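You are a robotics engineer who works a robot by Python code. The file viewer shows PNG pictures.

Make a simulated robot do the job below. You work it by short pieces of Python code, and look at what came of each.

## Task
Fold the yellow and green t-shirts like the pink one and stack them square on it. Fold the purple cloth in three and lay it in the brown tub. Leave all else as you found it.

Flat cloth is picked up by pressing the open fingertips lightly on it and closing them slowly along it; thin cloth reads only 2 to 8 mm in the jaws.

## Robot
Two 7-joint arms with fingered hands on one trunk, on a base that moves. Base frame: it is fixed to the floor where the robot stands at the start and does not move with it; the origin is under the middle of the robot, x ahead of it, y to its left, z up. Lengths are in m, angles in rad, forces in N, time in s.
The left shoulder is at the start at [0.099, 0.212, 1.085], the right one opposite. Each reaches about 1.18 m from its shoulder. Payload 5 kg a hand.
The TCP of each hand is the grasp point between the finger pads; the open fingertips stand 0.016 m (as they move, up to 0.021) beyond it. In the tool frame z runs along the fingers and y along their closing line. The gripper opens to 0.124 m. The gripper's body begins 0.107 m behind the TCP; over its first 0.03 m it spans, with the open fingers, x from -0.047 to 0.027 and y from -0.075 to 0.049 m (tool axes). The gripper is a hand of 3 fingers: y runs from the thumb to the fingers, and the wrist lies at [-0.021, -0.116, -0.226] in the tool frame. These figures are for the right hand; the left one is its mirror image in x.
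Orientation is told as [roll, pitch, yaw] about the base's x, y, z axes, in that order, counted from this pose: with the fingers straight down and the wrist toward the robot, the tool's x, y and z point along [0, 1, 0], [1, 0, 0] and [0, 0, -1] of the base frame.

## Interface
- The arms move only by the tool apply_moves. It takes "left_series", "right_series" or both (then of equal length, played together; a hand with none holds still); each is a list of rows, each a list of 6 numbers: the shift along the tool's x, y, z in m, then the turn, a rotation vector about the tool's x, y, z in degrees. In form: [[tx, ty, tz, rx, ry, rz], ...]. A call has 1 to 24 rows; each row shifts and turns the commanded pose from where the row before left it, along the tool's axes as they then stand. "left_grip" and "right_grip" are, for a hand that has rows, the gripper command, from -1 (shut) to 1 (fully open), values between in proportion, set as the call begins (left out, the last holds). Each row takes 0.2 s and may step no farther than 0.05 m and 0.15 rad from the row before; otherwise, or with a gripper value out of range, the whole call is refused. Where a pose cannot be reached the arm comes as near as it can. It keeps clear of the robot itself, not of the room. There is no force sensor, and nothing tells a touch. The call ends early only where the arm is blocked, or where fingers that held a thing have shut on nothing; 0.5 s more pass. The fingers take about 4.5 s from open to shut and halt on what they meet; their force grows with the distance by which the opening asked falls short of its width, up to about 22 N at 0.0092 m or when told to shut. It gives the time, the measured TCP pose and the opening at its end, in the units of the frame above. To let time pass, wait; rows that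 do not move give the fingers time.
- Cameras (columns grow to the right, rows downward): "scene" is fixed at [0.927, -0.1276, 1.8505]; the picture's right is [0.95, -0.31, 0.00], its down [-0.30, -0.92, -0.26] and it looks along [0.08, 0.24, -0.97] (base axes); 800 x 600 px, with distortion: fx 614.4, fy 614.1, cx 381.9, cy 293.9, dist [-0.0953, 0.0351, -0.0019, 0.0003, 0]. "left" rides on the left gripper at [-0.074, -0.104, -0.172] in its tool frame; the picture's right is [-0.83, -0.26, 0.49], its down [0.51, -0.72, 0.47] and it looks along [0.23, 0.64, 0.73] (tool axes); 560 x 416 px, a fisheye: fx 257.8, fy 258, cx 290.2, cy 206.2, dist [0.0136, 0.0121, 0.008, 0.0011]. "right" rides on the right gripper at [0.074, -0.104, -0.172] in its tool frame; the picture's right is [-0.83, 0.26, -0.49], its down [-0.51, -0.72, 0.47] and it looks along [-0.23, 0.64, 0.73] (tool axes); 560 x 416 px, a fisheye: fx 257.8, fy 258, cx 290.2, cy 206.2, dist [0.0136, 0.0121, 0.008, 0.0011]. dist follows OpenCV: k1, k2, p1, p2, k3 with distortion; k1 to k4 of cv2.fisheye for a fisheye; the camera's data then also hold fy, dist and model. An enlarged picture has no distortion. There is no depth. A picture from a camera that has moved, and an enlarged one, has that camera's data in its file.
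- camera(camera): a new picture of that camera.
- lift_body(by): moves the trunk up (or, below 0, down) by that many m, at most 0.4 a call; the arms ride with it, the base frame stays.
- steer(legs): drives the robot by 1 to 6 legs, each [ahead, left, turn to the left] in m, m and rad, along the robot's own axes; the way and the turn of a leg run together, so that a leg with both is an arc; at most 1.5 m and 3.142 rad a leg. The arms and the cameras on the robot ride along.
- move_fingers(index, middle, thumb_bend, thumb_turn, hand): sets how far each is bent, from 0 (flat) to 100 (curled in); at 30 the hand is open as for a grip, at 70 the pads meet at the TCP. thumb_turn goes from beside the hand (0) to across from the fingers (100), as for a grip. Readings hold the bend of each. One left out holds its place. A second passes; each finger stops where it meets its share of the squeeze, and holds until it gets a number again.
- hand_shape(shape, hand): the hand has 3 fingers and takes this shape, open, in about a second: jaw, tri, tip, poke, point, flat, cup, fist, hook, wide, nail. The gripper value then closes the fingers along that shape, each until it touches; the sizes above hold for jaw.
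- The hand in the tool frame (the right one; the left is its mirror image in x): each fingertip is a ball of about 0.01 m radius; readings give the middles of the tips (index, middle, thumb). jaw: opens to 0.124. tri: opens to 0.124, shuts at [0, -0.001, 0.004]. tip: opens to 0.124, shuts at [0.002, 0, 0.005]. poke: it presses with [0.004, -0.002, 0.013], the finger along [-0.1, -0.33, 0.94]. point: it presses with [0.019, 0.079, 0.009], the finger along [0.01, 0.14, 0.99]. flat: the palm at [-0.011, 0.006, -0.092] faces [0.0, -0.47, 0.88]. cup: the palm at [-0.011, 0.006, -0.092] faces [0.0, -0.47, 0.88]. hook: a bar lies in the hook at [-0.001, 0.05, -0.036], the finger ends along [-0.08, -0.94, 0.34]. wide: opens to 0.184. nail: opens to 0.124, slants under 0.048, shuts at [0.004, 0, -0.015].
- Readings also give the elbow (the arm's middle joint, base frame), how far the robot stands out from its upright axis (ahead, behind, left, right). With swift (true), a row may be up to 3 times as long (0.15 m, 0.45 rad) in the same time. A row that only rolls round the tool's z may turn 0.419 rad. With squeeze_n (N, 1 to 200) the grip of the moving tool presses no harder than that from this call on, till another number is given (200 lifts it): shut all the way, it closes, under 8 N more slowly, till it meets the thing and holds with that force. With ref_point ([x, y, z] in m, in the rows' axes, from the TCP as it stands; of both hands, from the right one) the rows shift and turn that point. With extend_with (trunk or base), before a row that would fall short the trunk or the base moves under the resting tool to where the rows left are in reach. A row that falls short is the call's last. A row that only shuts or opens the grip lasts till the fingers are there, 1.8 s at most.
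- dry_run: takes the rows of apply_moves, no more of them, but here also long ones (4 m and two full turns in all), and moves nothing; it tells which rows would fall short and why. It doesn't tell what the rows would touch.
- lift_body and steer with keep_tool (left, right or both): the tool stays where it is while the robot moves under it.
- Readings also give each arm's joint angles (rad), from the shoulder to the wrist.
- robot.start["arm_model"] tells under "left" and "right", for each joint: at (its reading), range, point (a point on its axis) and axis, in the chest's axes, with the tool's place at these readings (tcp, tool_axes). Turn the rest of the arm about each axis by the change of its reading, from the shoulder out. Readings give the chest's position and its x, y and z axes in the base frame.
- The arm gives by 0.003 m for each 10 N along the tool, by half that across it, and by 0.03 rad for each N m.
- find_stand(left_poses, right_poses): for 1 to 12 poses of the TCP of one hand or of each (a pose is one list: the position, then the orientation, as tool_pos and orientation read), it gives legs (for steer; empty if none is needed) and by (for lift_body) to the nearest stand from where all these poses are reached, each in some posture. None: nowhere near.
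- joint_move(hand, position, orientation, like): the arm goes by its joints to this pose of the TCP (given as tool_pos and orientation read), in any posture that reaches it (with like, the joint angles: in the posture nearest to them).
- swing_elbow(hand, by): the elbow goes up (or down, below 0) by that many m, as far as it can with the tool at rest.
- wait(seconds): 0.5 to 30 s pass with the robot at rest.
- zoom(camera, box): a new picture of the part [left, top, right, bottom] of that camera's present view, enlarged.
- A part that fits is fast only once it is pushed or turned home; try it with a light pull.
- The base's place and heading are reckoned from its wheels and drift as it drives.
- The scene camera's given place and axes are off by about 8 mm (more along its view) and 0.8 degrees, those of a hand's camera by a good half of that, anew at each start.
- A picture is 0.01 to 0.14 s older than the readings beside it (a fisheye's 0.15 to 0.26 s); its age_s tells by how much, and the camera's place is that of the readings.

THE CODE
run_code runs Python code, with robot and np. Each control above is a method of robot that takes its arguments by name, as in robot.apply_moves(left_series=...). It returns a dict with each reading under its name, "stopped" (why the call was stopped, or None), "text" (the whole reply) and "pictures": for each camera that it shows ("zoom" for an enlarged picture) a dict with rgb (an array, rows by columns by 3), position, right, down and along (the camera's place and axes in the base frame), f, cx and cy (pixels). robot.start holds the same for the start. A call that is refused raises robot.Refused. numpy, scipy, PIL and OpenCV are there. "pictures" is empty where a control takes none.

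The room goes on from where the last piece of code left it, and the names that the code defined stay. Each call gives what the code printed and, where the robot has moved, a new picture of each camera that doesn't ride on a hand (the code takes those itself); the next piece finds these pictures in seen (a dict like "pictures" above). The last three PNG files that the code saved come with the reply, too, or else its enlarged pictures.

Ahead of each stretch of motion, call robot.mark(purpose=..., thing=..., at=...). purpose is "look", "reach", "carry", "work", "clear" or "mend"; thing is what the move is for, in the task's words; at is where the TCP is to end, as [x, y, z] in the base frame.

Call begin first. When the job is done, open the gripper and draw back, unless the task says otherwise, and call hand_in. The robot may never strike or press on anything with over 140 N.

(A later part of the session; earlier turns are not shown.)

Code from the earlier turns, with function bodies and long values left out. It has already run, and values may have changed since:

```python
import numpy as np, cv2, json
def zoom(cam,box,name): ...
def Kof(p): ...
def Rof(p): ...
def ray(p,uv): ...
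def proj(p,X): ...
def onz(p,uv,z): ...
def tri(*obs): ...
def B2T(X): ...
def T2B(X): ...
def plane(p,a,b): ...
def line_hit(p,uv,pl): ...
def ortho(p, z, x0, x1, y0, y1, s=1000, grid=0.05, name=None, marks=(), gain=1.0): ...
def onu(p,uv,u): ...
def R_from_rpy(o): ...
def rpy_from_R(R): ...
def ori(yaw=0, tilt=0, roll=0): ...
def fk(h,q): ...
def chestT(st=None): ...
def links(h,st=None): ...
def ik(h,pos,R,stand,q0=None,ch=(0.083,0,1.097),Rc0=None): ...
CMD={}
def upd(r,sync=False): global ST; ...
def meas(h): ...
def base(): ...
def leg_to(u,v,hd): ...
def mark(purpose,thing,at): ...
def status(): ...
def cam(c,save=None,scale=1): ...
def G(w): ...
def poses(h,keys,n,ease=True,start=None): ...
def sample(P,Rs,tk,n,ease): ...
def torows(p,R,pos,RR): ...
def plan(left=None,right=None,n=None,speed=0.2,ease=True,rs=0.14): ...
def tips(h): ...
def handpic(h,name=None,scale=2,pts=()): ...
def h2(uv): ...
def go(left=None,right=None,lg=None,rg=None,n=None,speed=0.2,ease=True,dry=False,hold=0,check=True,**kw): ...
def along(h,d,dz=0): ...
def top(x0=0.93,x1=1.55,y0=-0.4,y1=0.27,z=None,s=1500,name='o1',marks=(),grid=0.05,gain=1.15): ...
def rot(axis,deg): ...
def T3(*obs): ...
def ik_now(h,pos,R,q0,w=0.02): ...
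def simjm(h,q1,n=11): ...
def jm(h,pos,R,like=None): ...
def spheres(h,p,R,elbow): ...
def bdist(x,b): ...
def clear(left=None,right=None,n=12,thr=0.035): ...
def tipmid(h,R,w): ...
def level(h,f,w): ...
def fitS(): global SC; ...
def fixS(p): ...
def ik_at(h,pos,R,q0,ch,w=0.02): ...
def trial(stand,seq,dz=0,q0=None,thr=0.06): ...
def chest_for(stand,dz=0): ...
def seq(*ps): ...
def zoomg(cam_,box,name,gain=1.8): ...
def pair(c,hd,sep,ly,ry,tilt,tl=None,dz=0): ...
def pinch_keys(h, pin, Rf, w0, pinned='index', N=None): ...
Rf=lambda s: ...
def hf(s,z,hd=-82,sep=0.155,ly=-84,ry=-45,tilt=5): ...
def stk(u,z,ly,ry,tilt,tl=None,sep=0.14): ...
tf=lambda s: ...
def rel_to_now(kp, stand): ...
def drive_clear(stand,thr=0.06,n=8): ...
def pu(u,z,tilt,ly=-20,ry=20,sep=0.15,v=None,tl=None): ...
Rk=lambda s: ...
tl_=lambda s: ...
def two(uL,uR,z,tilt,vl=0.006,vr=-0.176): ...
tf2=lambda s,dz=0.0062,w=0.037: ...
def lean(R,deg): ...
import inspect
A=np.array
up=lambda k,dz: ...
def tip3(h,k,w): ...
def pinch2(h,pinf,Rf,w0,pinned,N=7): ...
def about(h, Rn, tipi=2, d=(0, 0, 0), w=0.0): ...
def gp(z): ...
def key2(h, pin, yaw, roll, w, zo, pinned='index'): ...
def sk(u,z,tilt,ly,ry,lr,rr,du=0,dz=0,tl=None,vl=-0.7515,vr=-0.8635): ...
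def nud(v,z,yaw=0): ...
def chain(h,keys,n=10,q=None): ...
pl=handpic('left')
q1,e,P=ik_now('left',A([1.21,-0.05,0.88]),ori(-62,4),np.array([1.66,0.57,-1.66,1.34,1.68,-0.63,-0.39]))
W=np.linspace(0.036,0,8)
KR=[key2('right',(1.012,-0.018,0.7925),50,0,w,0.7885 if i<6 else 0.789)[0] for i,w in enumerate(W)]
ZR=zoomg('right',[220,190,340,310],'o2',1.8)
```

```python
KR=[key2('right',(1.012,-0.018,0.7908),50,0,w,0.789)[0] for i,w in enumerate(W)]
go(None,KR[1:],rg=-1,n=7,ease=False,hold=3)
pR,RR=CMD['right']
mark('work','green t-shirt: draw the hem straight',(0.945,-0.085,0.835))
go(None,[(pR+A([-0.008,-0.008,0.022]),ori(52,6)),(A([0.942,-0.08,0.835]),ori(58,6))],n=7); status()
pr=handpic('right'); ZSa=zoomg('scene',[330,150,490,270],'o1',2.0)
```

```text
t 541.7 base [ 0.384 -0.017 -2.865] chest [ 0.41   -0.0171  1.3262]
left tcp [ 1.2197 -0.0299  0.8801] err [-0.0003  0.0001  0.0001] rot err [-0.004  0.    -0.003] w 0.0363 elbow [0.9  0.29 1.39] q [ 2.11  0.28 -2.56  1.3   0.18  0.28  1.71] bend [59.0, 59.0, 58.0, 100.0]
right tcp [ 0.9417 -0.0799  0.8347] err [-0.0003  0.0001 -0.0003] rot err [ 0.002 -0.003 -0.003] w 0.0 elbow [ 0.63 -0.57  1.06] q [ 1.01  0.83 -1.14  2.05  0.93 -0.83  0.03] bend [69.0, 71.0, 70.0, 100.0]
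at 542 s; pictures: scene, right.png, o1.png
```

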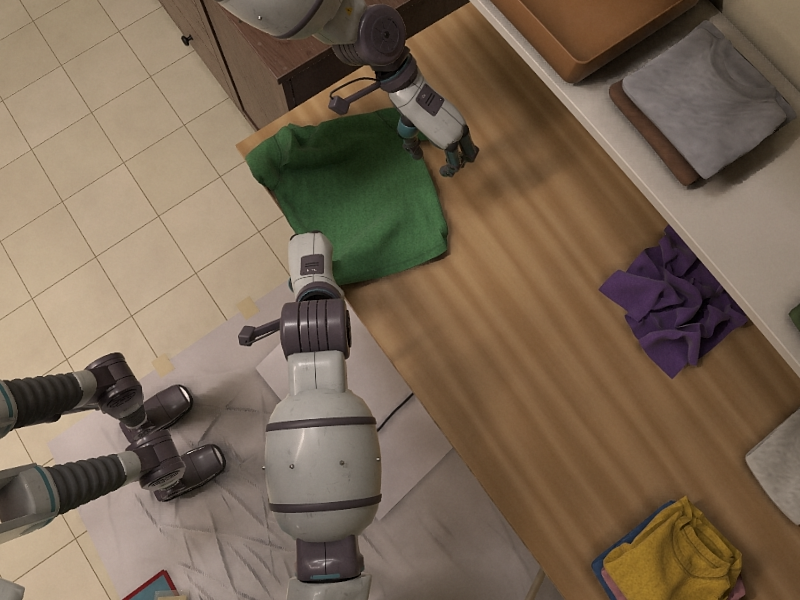

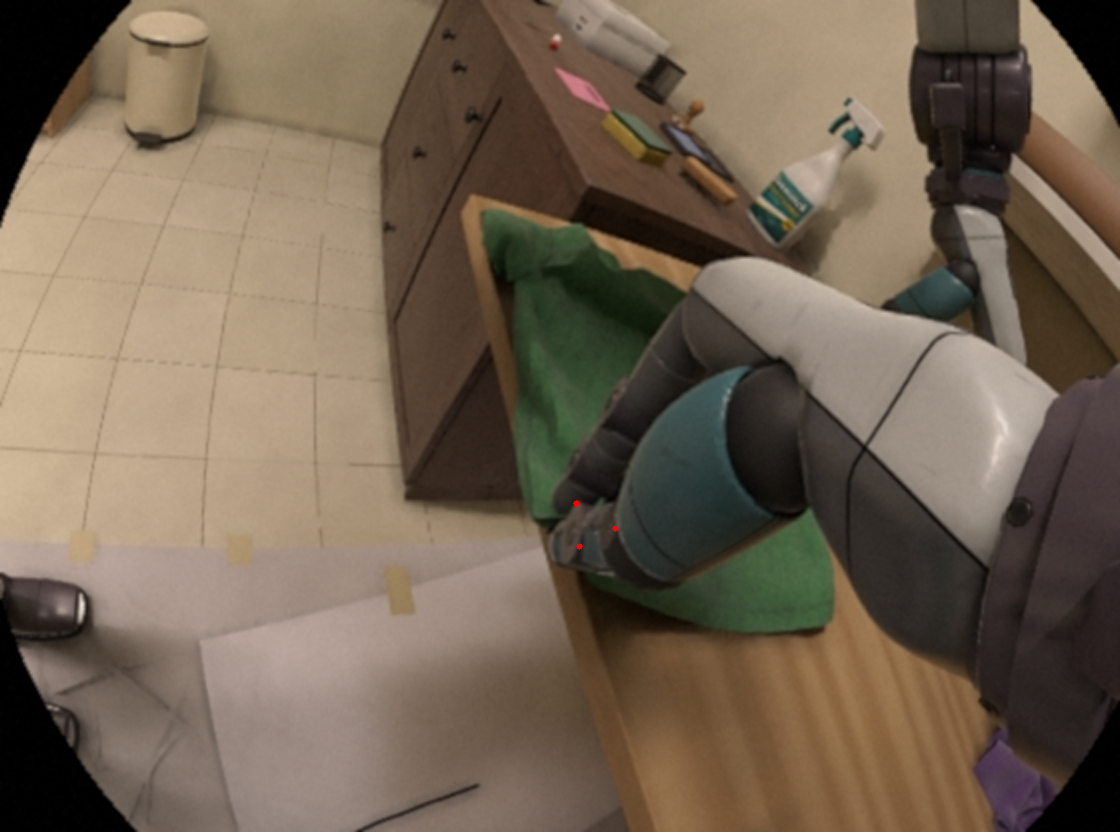

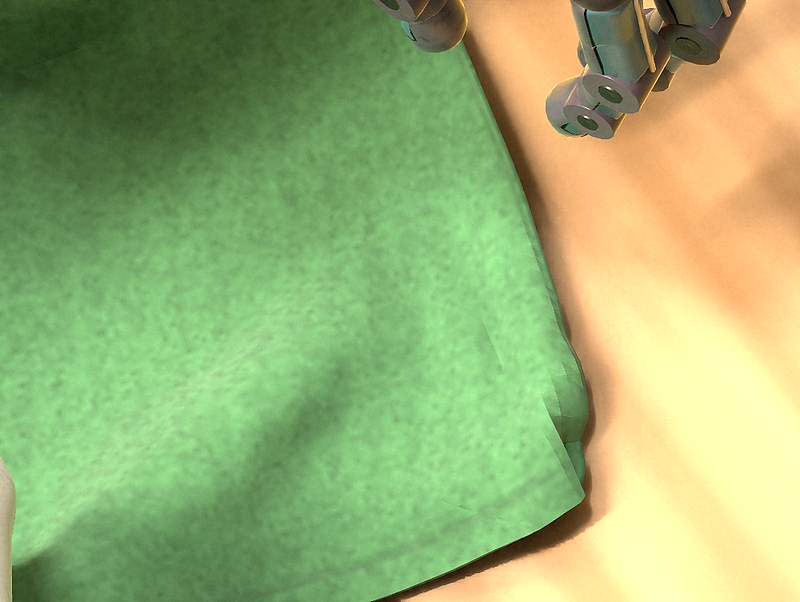

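```python
ZR=zoomg('right',[380,275,440,335],'o1',2.2); ZSa=zoomg('scene',[425,220,470,270],'o2',2.0); ps=top(0.92,1.3,-0.25,0.27,gain=1.5,name='o3')
```

```text
at 542 s; pictures: o1.png, o2.png, o3.png
```

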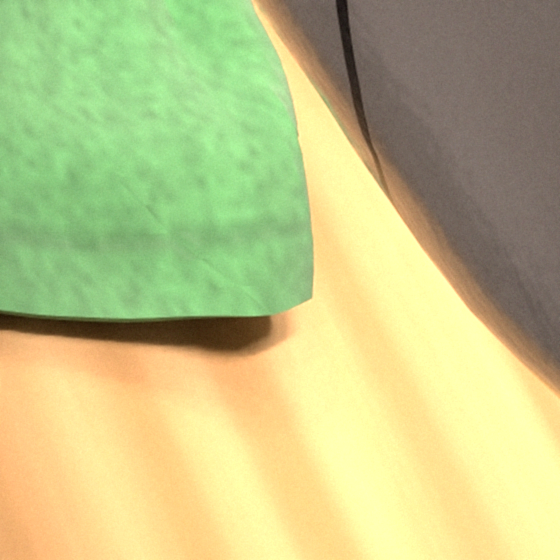

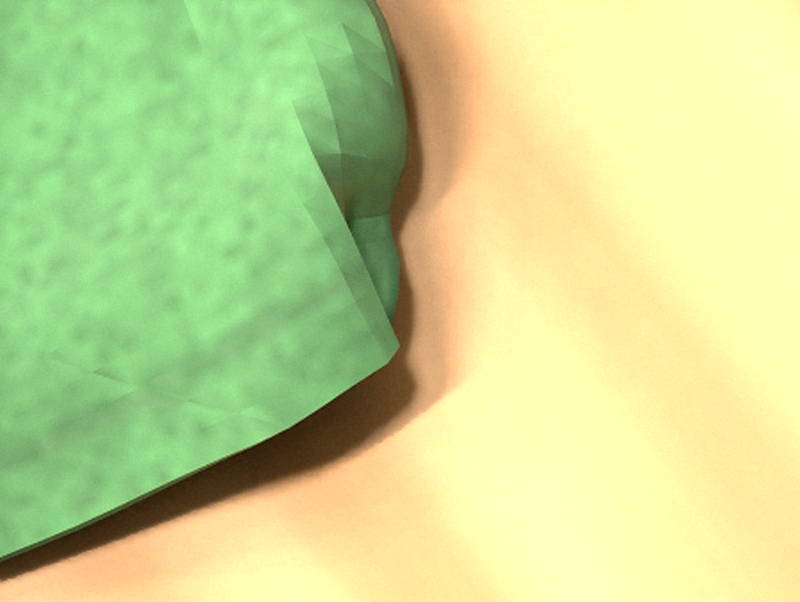

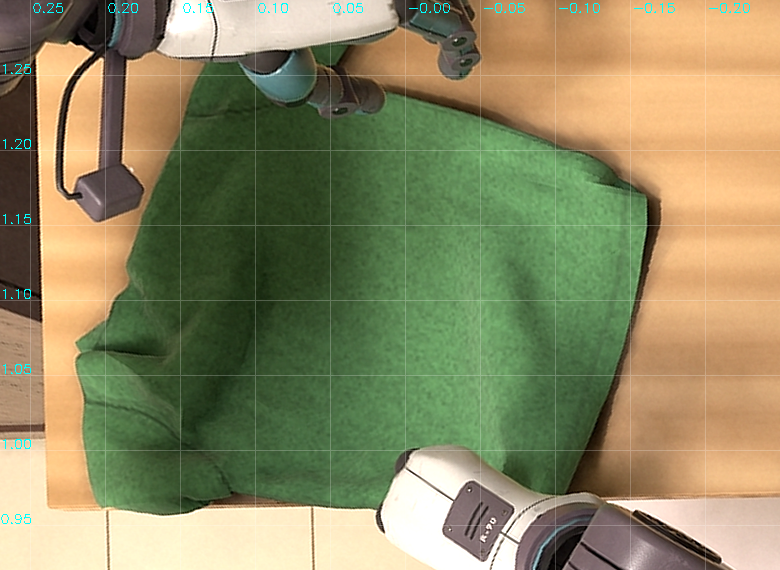

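```python
tgt=A([1.165,-0.14,0.87]); q1,e,P=ik_now('left',tgt,ori(-60,2),np.array([1.66,0.57,-1.66,1.34,1.68,-0.63,-0.39])); print(q1.round(2),e); simjm('left',q1,6)
mark('reach','green t-shirt: far hem corner',tuple(tgt))
jm('left',tgt,ori(-60,2),q1); status()
pl=handpic('left'); ortho(pl,0.785,1.08,1.26,-0.24,-0.06,s=4000,name='o2',grid=0.02,gain=1.6)
```

```text
[ 1.67  0.42 -1.71  1.4   1.38 -0.63  0.03] 0.00038065976770957467
0.0 tcp [ 1.22 -0.03  0.88] cam [1.1  0.04 1.04] wrist [1.18 0.1  1.1 ] elbow [0.9  0.29 1.39]
0.2 tcp [ 1.23 -0.09  0.88] cam [ 1.09 -0.01  1.02] wrist [1.16 0.05 1.08] elbow [0.91 0.29 1.35]
0.4 tcp [ 1.24 -0.12  0.88] cam [ 1.08 -0.05  1.01] wrist [1.14 0.02 1.07] elbow [0.91 0.3  1.32]
0.6 tcp [ 1.23 -0.14  0.88] cam [ 1.08 -0.08  1.01] wrist [ 1.13 -0.01  1.07] elbow [0.9  0.31 1.28]
0.8 tcp [ 1.21 -0.14  0.87] cam [ 1.06 -0.09  1.02] wrist [ 1.12 -0.02  1.08] elbow [0.9  0.32 1.25]
1.0 tcp [ 1.17 -0.14  0.87] cam [ 1.05 -0.08  1.04] wrist [ 1.12 -0.02  1.09] elbow [0.89 0.33 1.21]
t 544.9 base [ 0.384 -0.017 -2.865] chest [ 0.4101 -0.0171  1.3263]
left tcp [ 1.1651 -0.1401  0.8706] err [0. 0. 0.] rot err [0. 0. 0.] w 0.0363 elbow [0.88 0.33 1.2 ] q [ 1.63  0.42 -1.65  1.4   1.34 -0.67  0.03] bend [59.0, 59.0, 58.0, 100.0]
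right tcp [ 0.942  -0.0798  0.8355] err [0.     0.0002 0.0005] rot err [ 0.002 -0.003 -0.003] w 0.0 elbow [ 0.63 -0.57  1.06] q [ 1.01  0.83 -1.14  2.05  0.93 -0.83  0.03] bend [69.0, 71.0, 70.0, 100.0]
at 545 s; pictures: scene, left.png, o2.png
```

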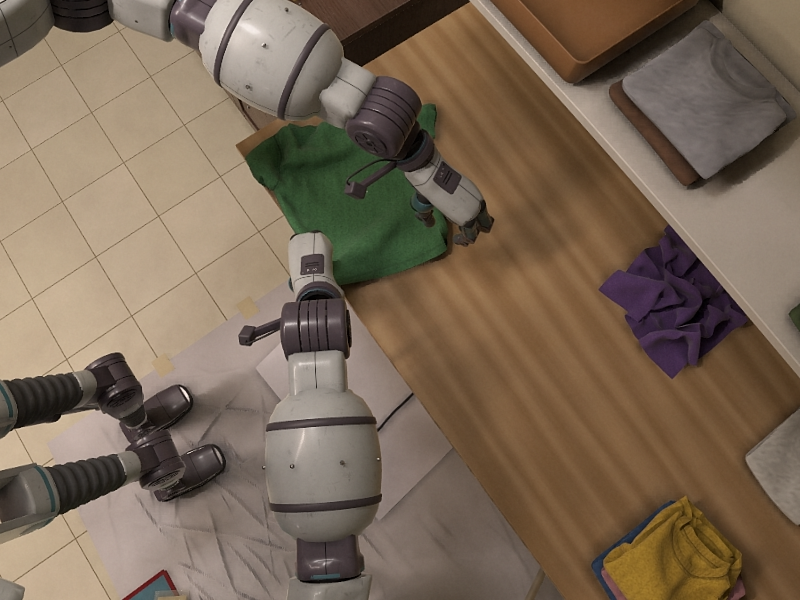

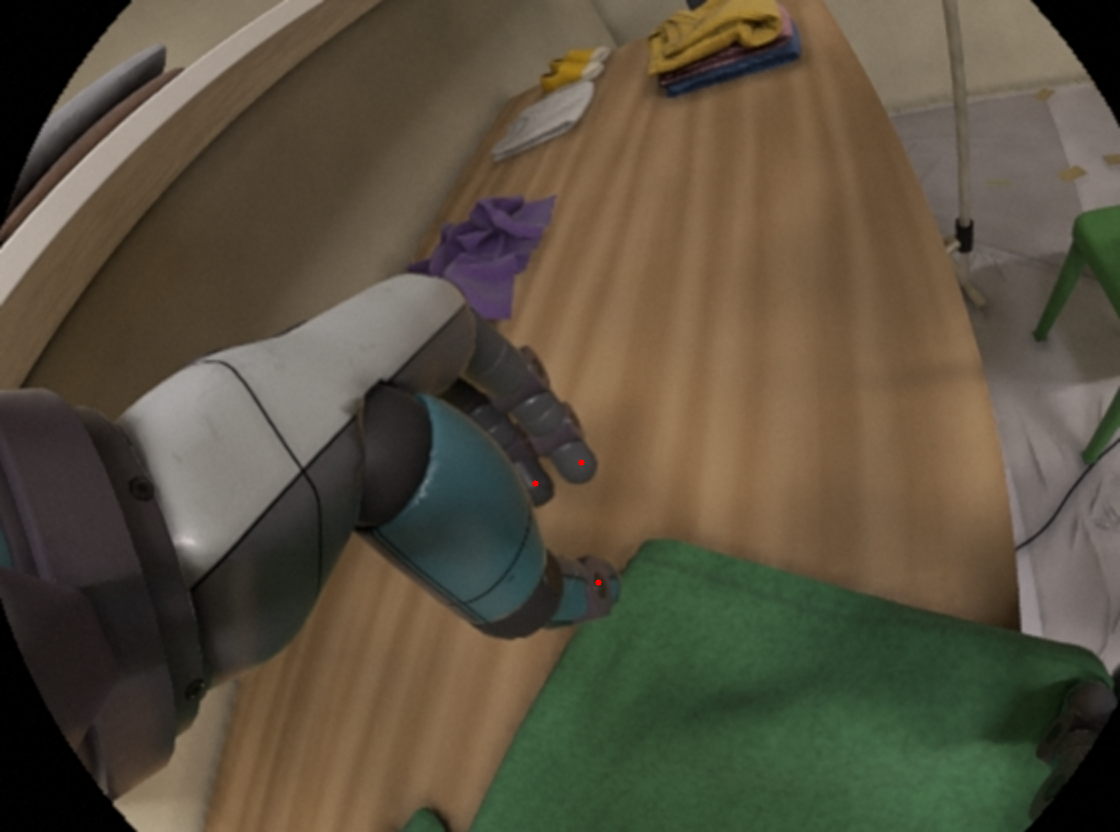

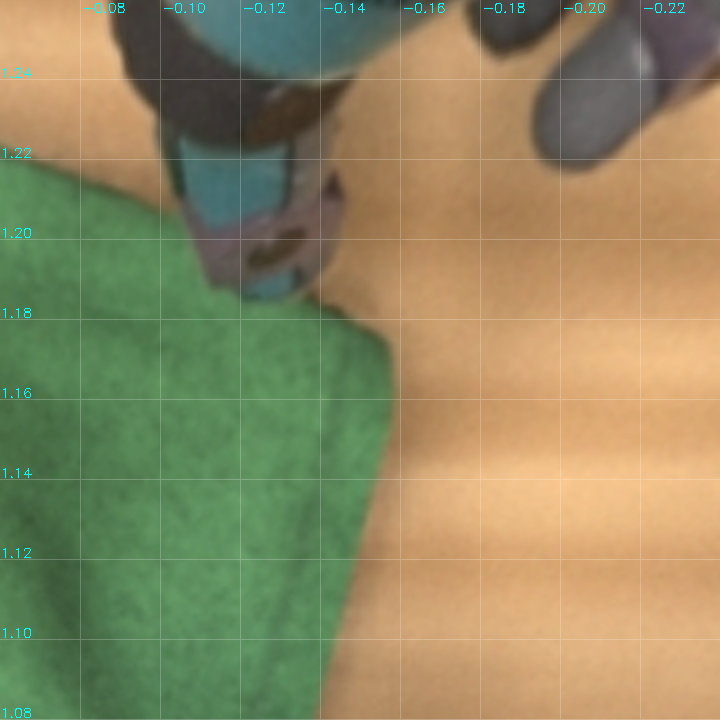

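```python
W=np.linspace(0.040,0,8)
KL=[key2('left',(1.152,-0.125,0.7925-0.001*i/7),-56,0,w,0.7865 if i<6 else 0.7875,'thumb')[0] for i,w in enumerate(W)]
for k,w in((KL[0],0.04),(KL[-1],0)): print(tip3('left',k,w).tolist())
clear([up(KL[0],0.03),KL[0],KL[-1]],None,n=8,thr=0.05)
go([up(KL[0],0.025),KL[0]],None,n=6,lg=G(0.041)); print(tips('left'))
go(KL[1:],None,lg=-1,n=7,ease=False,hold=3)
pL,RL=CMD['left']
mark('carry','green t-shirt: hang by the hem corners',(0.995,0.06,1.155))
go([(pL+A([-0.003,0.005,0.045]),ori(-54,0))],None,n=4); status()
pl=handpic('left'); pr=handpic('right'); zs=zoomg('scene',[330,150,490,290],'o1',2.0)
```

```text
[[1.1779, -0.1795, 0.7865], [1.1986, -0.1655, 0.7863], [1.152, -0.125, 0.7925]]
[[1.1555, -0.1463, 0.7875], [1.1762, -0.1323, 0.7873], [1.152, -0.125, 0.7915]]
left end q [ 1.59  0.32 -1.72  1.26  1.32 -0.75  0.09] elbow [0.89 0.29 1.18]
right end q [ 1.01  0.83 -1.14  2.05  0.93 -0.83  0.03] elbow [ 0.63 -0.57  1.06]
clear N 8 {}
[[ 1.1778 -0.1796  0.7876]
 [ 1.2    -0.1657  0.7875]
 [ 1.1521 -0.1248  0.7924]]
t 550.6 base [ 0.384 -0.017 -2.865] chest [ 0.4104 -0.0174  1.3257]
left tcp [ 1.1548 -0.1291  0.8386] err [ 0.     -0.0005 -0.0001] rot err [-0.002  0.002 -0.003] w 0.0 elbow [0.88 0.34 1.19] q [ 1.61  0.43 -1.68  1.42  1.2  -0.67  0.22] bend [68.0, 71.0, 70.0, 100.0]
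right tcp [ 0.942  -0.08    0.8351] err [0.     0.     0.0001] rot err [ 0.002 -0.003 -0.003] w 0.0 elbow [ 0.63 -0.57  1.06] q [ 1.01  0.83 -1.14  2.05  0.93 -0.83  0.03] bend [69.0, 71.0, 70.0, 100.0]
at 551 s; pictures: scene, left.png, right.png, o1.png
```

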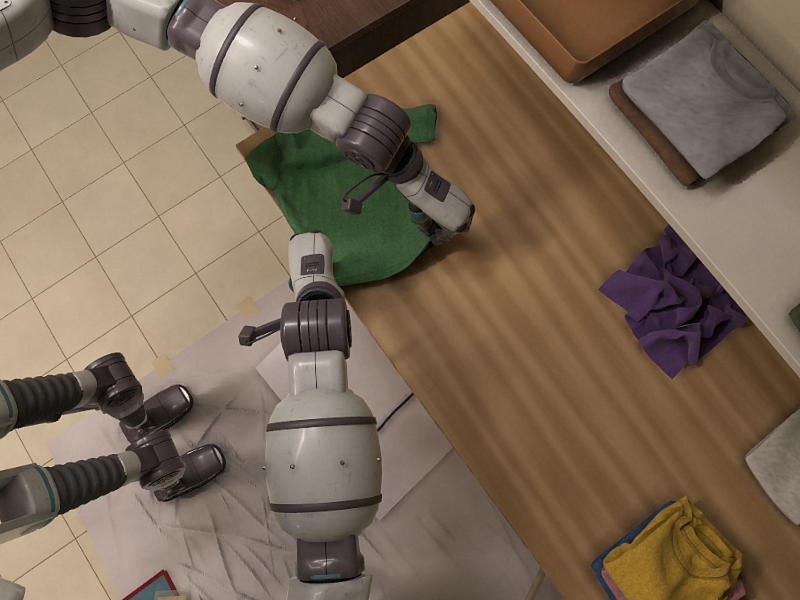

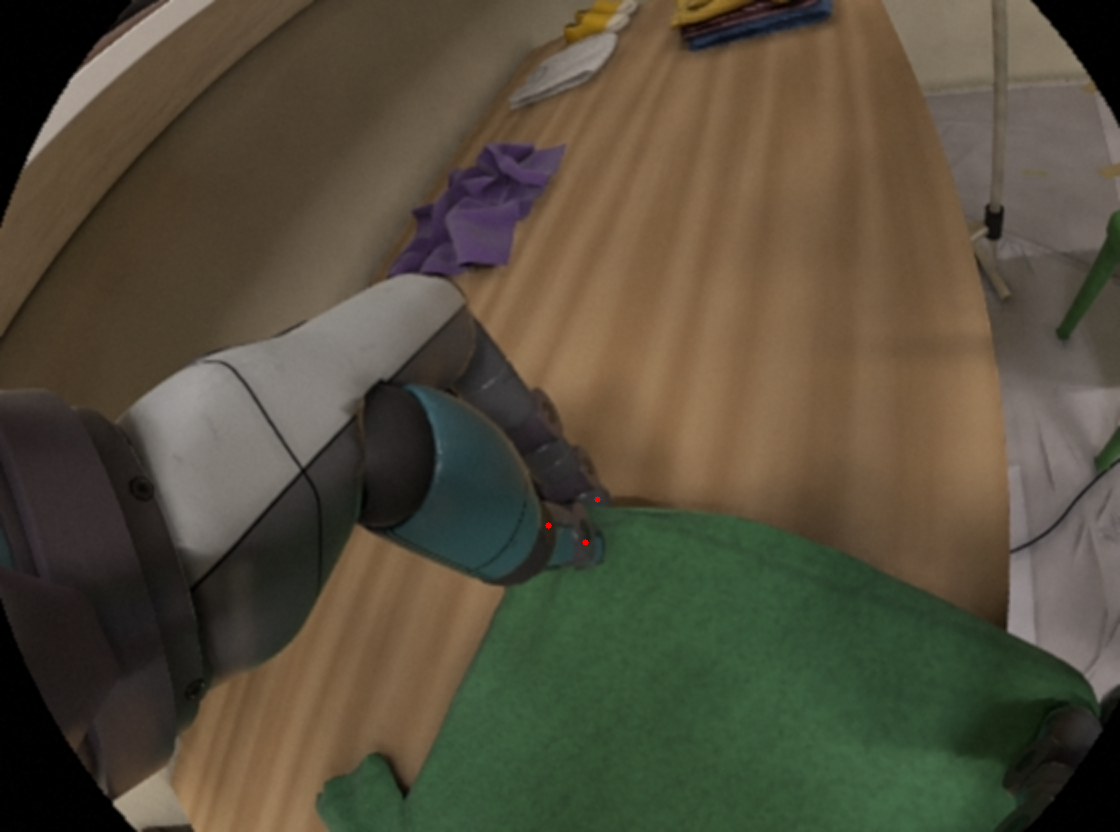

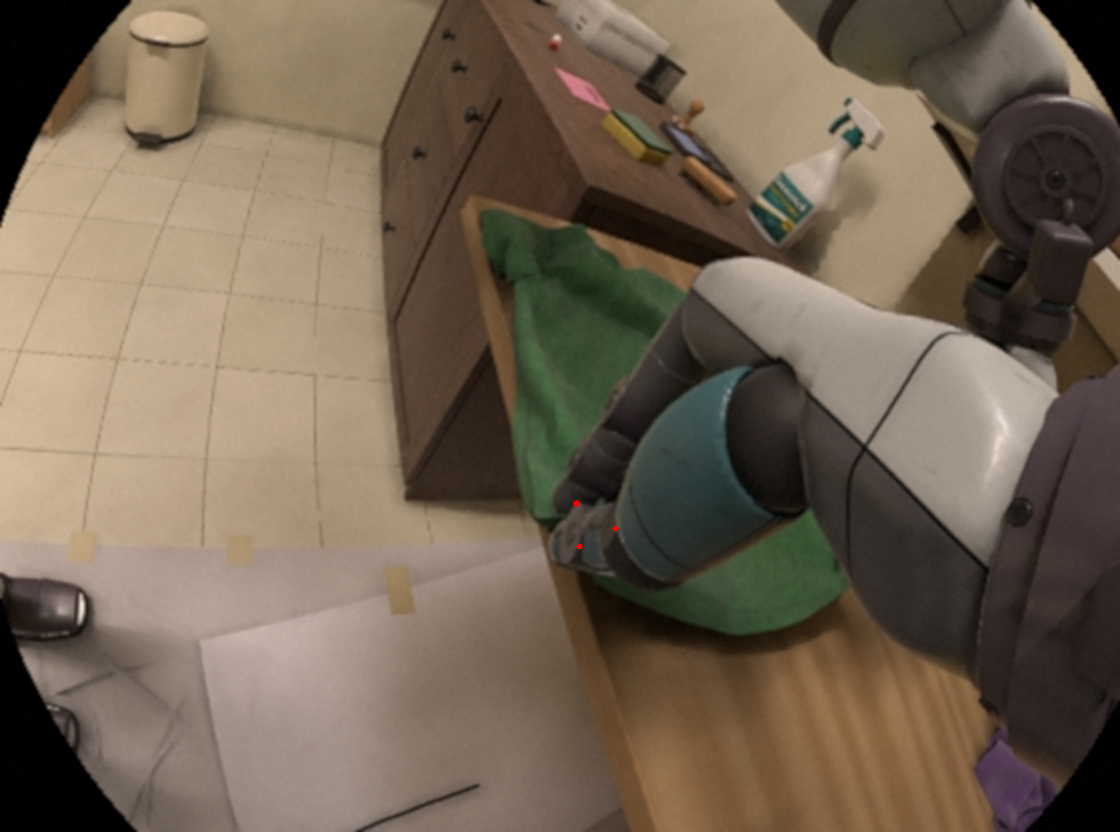

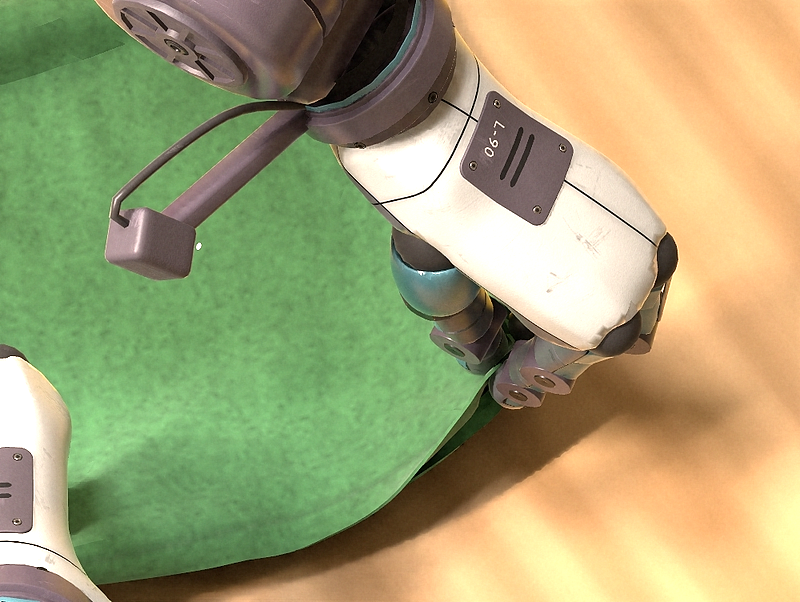

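```python
def pr_(c,hd,sep,RL,RR):
    d=A([np.cos(np.radians(hd)),np.sin(np.radians(hd)),0])*sep/2; return (A(c)+d,RL),(A(c)-d,RR)
S=[pr_((1.06,-0.085,0.98),-2,0.222,ori(-52,4),ori(60,8)),pr_((1.065,-0.06,1.12),28,0.228,ori(-46,8),ori(66,10)),pr_((1.045,-0.06,1.19),60,0.233,ori(-40,10),ori(70,12)),pr_((1.015,-0.07,1.19),90,0.238,ori(-34,12),ori(72,12))]
kl,kr=seq(*S); clear(kl,kr,n=20,thr=0.05)
if go(kl,kr,n=22,dry=True):
    go(kl,kr,n=22); status(); pl=handpic('left'); pr=handpic('right')
```

```text
left end q [ 1.96  1.02 -1.47  2.25  1.09 -1.03  0.84] elbow [0.74 0.57 1.34]
right end q [ 1.43  0.94 -0.81  1.93  1.79 -1.23 -0.43] elbow [ 0.68 -0.61  1.2 ]
clear N 20 {}
N 22 ['every row is in reach']
t 555.7 base [ 0.384 -0.017 -2.865] chest [ 0.4098 -0.017   1.3263]
left tcp [1.0149 0.049  1.188 ] err [-0.0001  0.     -0.002 ] rot err [-0.005  0.001 -0.004] w 0.0 elbow [0.74 0.57 1.34] q [ 1.94  1.02 -1.47  2.25  1.09 -1.02  0.83] bend [68.0, 71.0, 70.0, 100.0]
right tcp [ 1.0141 -0.1884  1.1893] err [-0.0009  0.0006 -0.0007] rot err [ 0.002  0.001 -0.   ] w 0.0 elbow [ 0.68 -0.62  1.21] q [ 1.43  0.94 -0.82  1.93  1.79 -1.22 -0.44] bend [69.0, 71.0, 70.0, 100.0]
at 557 s; pictures: scene, left.png, right.png
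```

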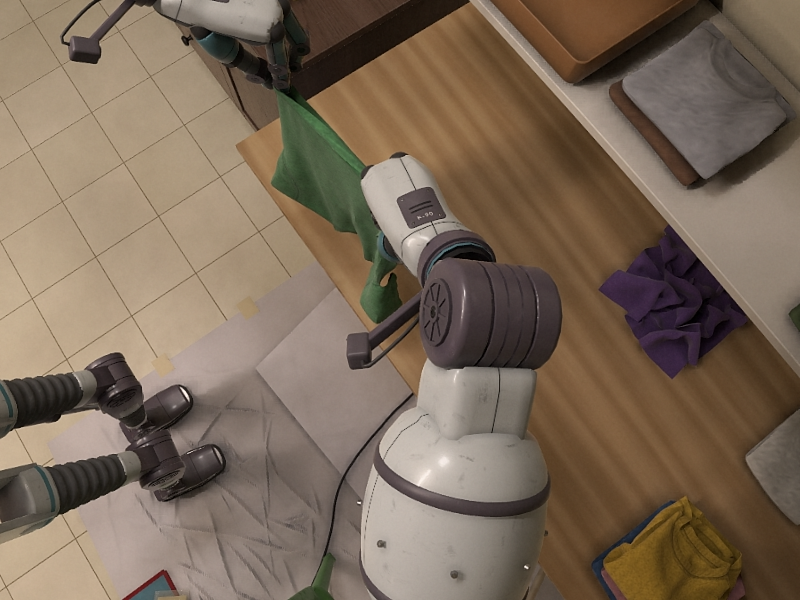

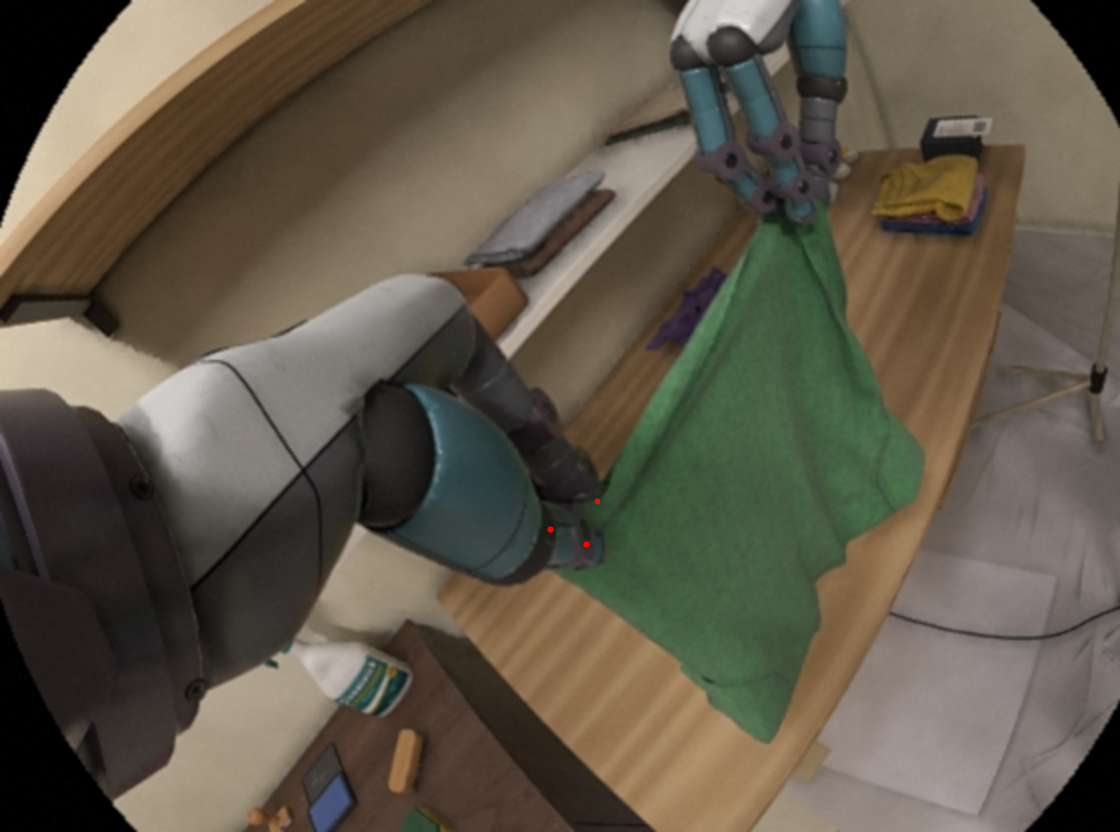

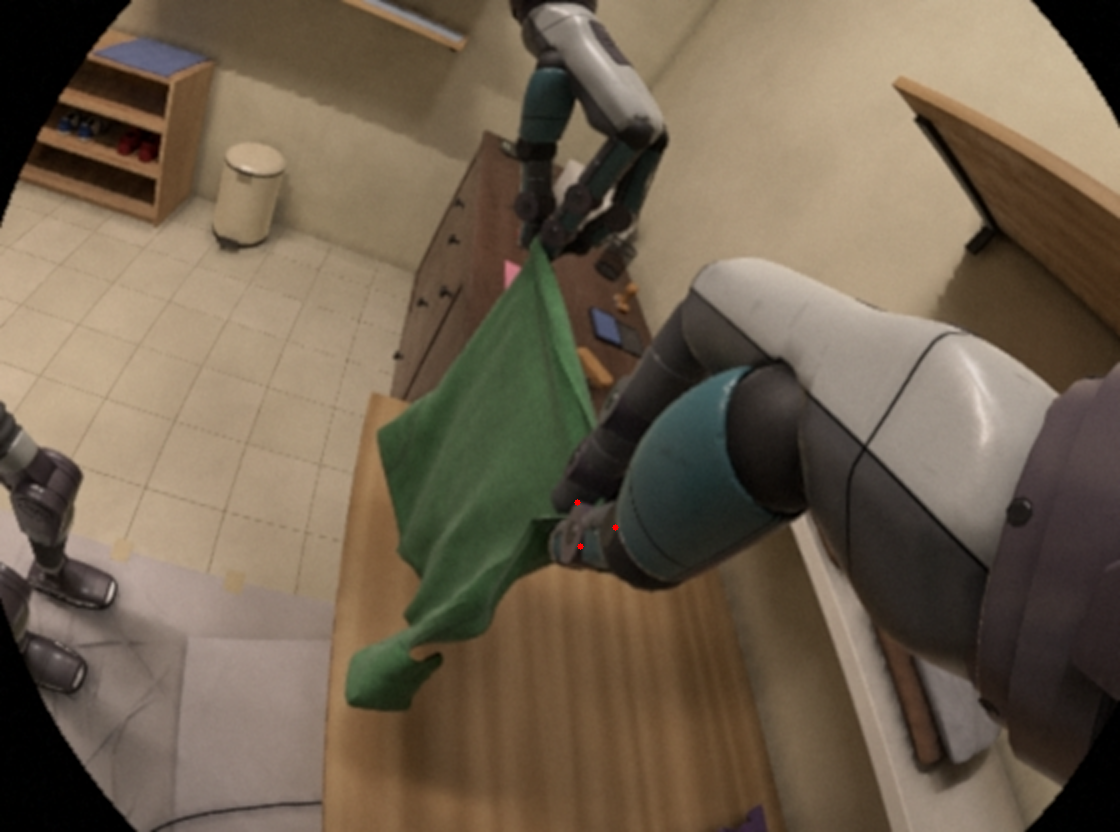

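```python
zl=zoomg('left',[330,200,480,380],'o1',1.7); zr=zoomg('right',[160,190,300,370],'o2',1.7)
for nm,a,b in [('Lcollar',(820,625),(400,552)),('Rcollar',(845,560),(405,620)),('Lshoulder',(768,740),(378,432)),('Rshoulder',(922,470),(348,690))]:
    print(nm,T3((pl,h2(a)),(pr,h2(b))))
```

```text
Lcollar (array([ 1.0232, -0.0285,  0.8204]), [0.0025, 0.0025])
Rcollar (array([ 1.0371, -0.1039,  0.8118]), [0.0017, 0.0017])
Lshoulder (array([0.9783, 0.0892, 0.8737]), [0.0071, 0.0071])
Rshoulder (array([ 0.9794, -0.1998,  0.8725]), [0.0047, 0.0047])
at 558 s; pictures: o1.png, o2.png
```

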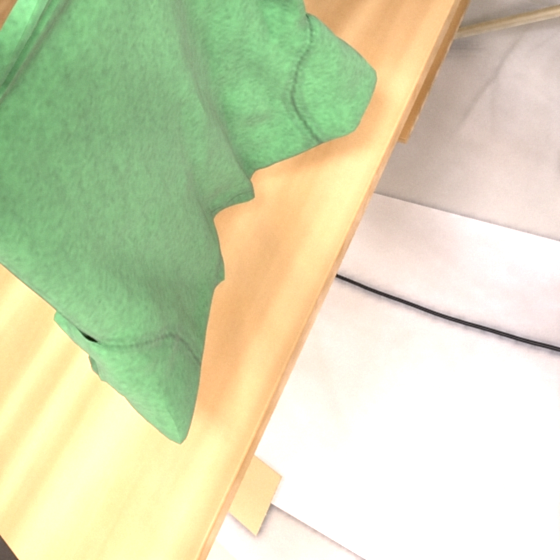

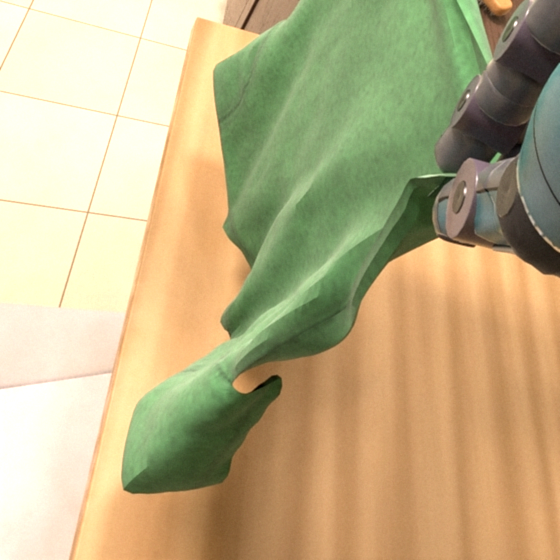

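```python
def lay(u,z,L,tl): return (A([u,0.050,z]),ori(-36,tl)),(A([u,-0.190,z]),lean(ori(72,8),L))
S=[lay(1.02,1.15,4,12),lay(1.13,1.04,12,13),lay(1.24,0.925,19,14),lay(1.31,0.853,22,15),lay(1.345,0.822,22,15)]
kl,kr=seq(*S); clear(kl,kr,n=20,thr=0.05)
mark('work','green t-shirt: lay flat, face down',tuple(kr[-1][0]))
if go(kl,kr,n=21,dry=True):
    go(kl,kr,n=21); status(); top(0.9,1.45,-0.4,0.25,gain=1.5); pl=handpic('left'); pr=handpic('right')
```

```text
left end q [ 1.56  0.5  -1.65  1.01  1.52 -0.3  -0.1 ] elbow [0.86 0.37 1.17]
right end q [ 1.31  0.33 -0.84  0.69  1.72 -0.88 -1.64] elbow [ 0.81 -0.38  1.09]
clear N 20 {}
N 21 ['every row is in reach']
t 562.6 base [ 0.384 -0.017 -2.865] chest [ 0.4107 -0.0168  1.3261]
left tcp [1.3447 0.0484 0.8206] err [-0.0003 -0.0016 -0.0014] rot err [-0.003  0.007 -0.002] w 0.0 elbow [0.86 0.37 1.18] q [ 1.59  0.49 -1.72  1.    1.59 -0.27 -0.11] bend [68.0, 71.0, 70.0, 100.0]
right tcp [ 1.3451 -0.1887  0.8216] err [ 0.0001  0.0013 -0.0004] rot err [0.001 0.003 0.   ] w 0.0 elbow [ 0.81 -0.38  1.08] q [ 1.31  0.32 -0.84  0.69  1.71 -0.88 -1.64] bend [68.0, 71.0, 70.0, 100.0]
at 563 s; pictures: scene, o1.png, left.png, right.png
```

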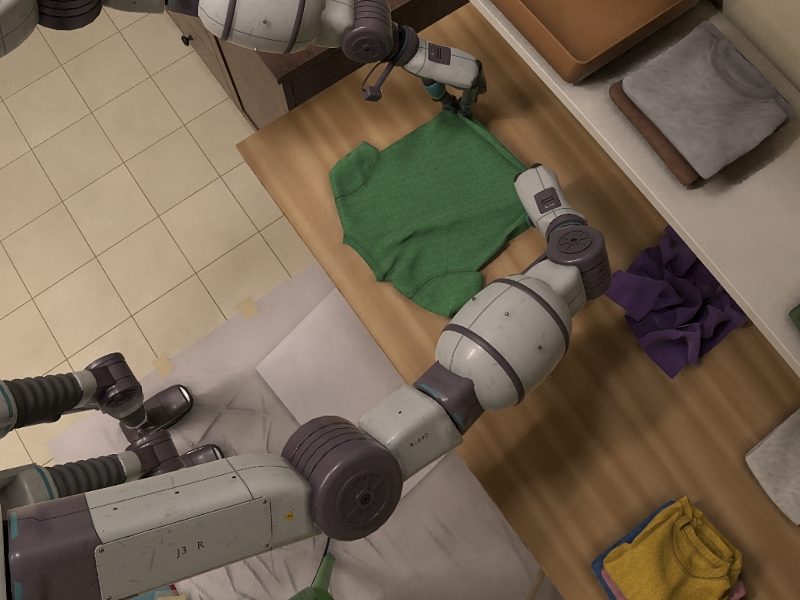

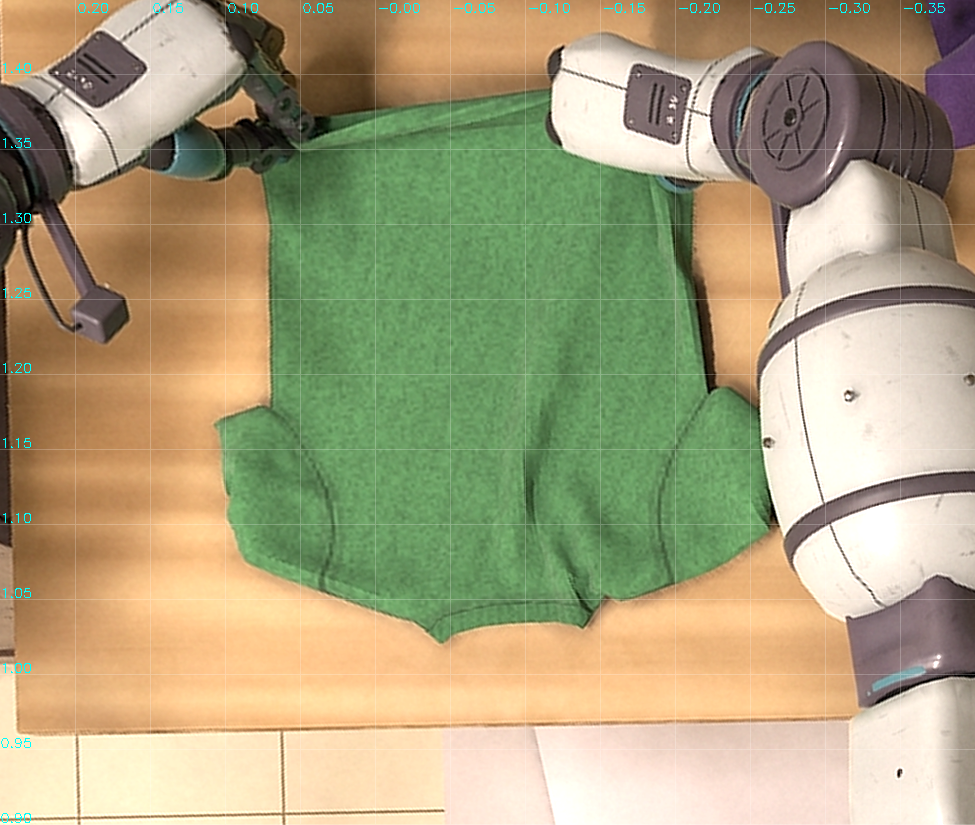

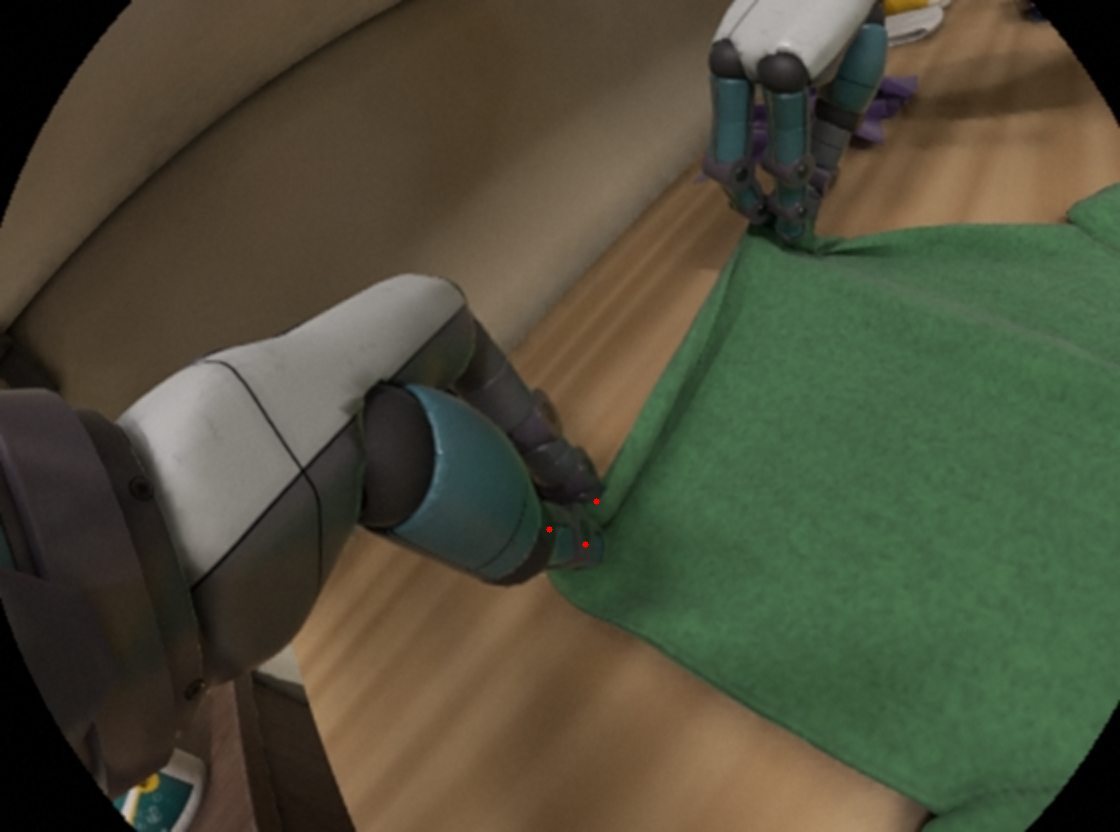

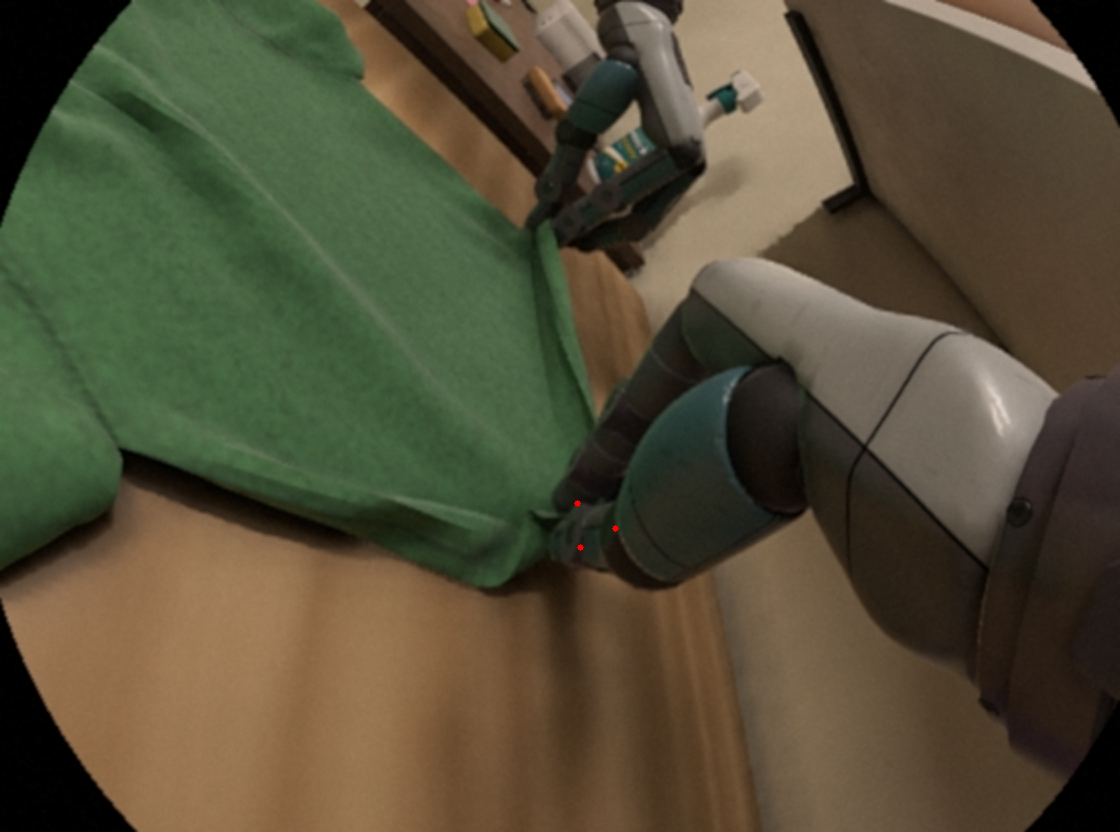

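```python
kr=[(A([1.342,-0.17,0.838]),lean(ori(68,4),20)),(A([1.337,-0.135,0.834]),lean(ori(64,-2),19)),(A([1.333,-0.100,0.811]),lean(ori(60,-7),18))]
clear(None,kr+[(A([1.337,-0.088,0.813]),kr[-1][1])],n=8,thr=0.05)
mark('work','green t-shirt: right side fold at the hem',tuple(kr[-1][0]))
if go(None,kr,n=8,dry=True):
    go(None,kr,n=8); status(); pl=handpic('left'); pr=handpic('right'); ortho(pr,0.785,1.05,1.45,-0.3,0.12,s=2000,name='o1',gain=1.6)
```

```text
left end q [ 1.59  0.49 -1.72  1.    1.59 -0.27 -0.11] elbow [0.87 0.37 1.18]
right end q [ 1.38  0.25 -1.11  0.83  1.24 -0.76 -0.79] elbow [ 0.83 -0.34  1.1 ]
clear N 8 {('LR', 'knuckle', 'knuckle'): (0.041, 7)}
N 8 ['every row is in reach']
t 564.7 base [ 0.384 -0.017 -2.865] chest [ 0.4101 -0.017   1.326 ]
left tcp [1.3449 0.0494 0.8205] err [-0.0001 -0.0006 -0.0015] rot err [ 0.001  0.004 -0.003] w 0.0 elbow [0.87 0.37 1.18] q [ 1.59  0.49 -1.73  1.    1.59 -0.27 -0.11] bend [68.0, 71.0, 70.0, 100.0]
right tcp [ 1.3333 -0.1     0.8114] err [0.0003 0.     0.0004] rot err [ 0.001 -0.004 -0.004] w 0.0 elbow [ 0.83 -0.35  1.1 ] q [ 1.38  0.28 -1.13  0.86  1.26 -0.75 -0.79] bend [69.0, 71.0, 70.0, 100.0]
at 565 s; pictures: scene, left.png, right.png, o1.png
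```

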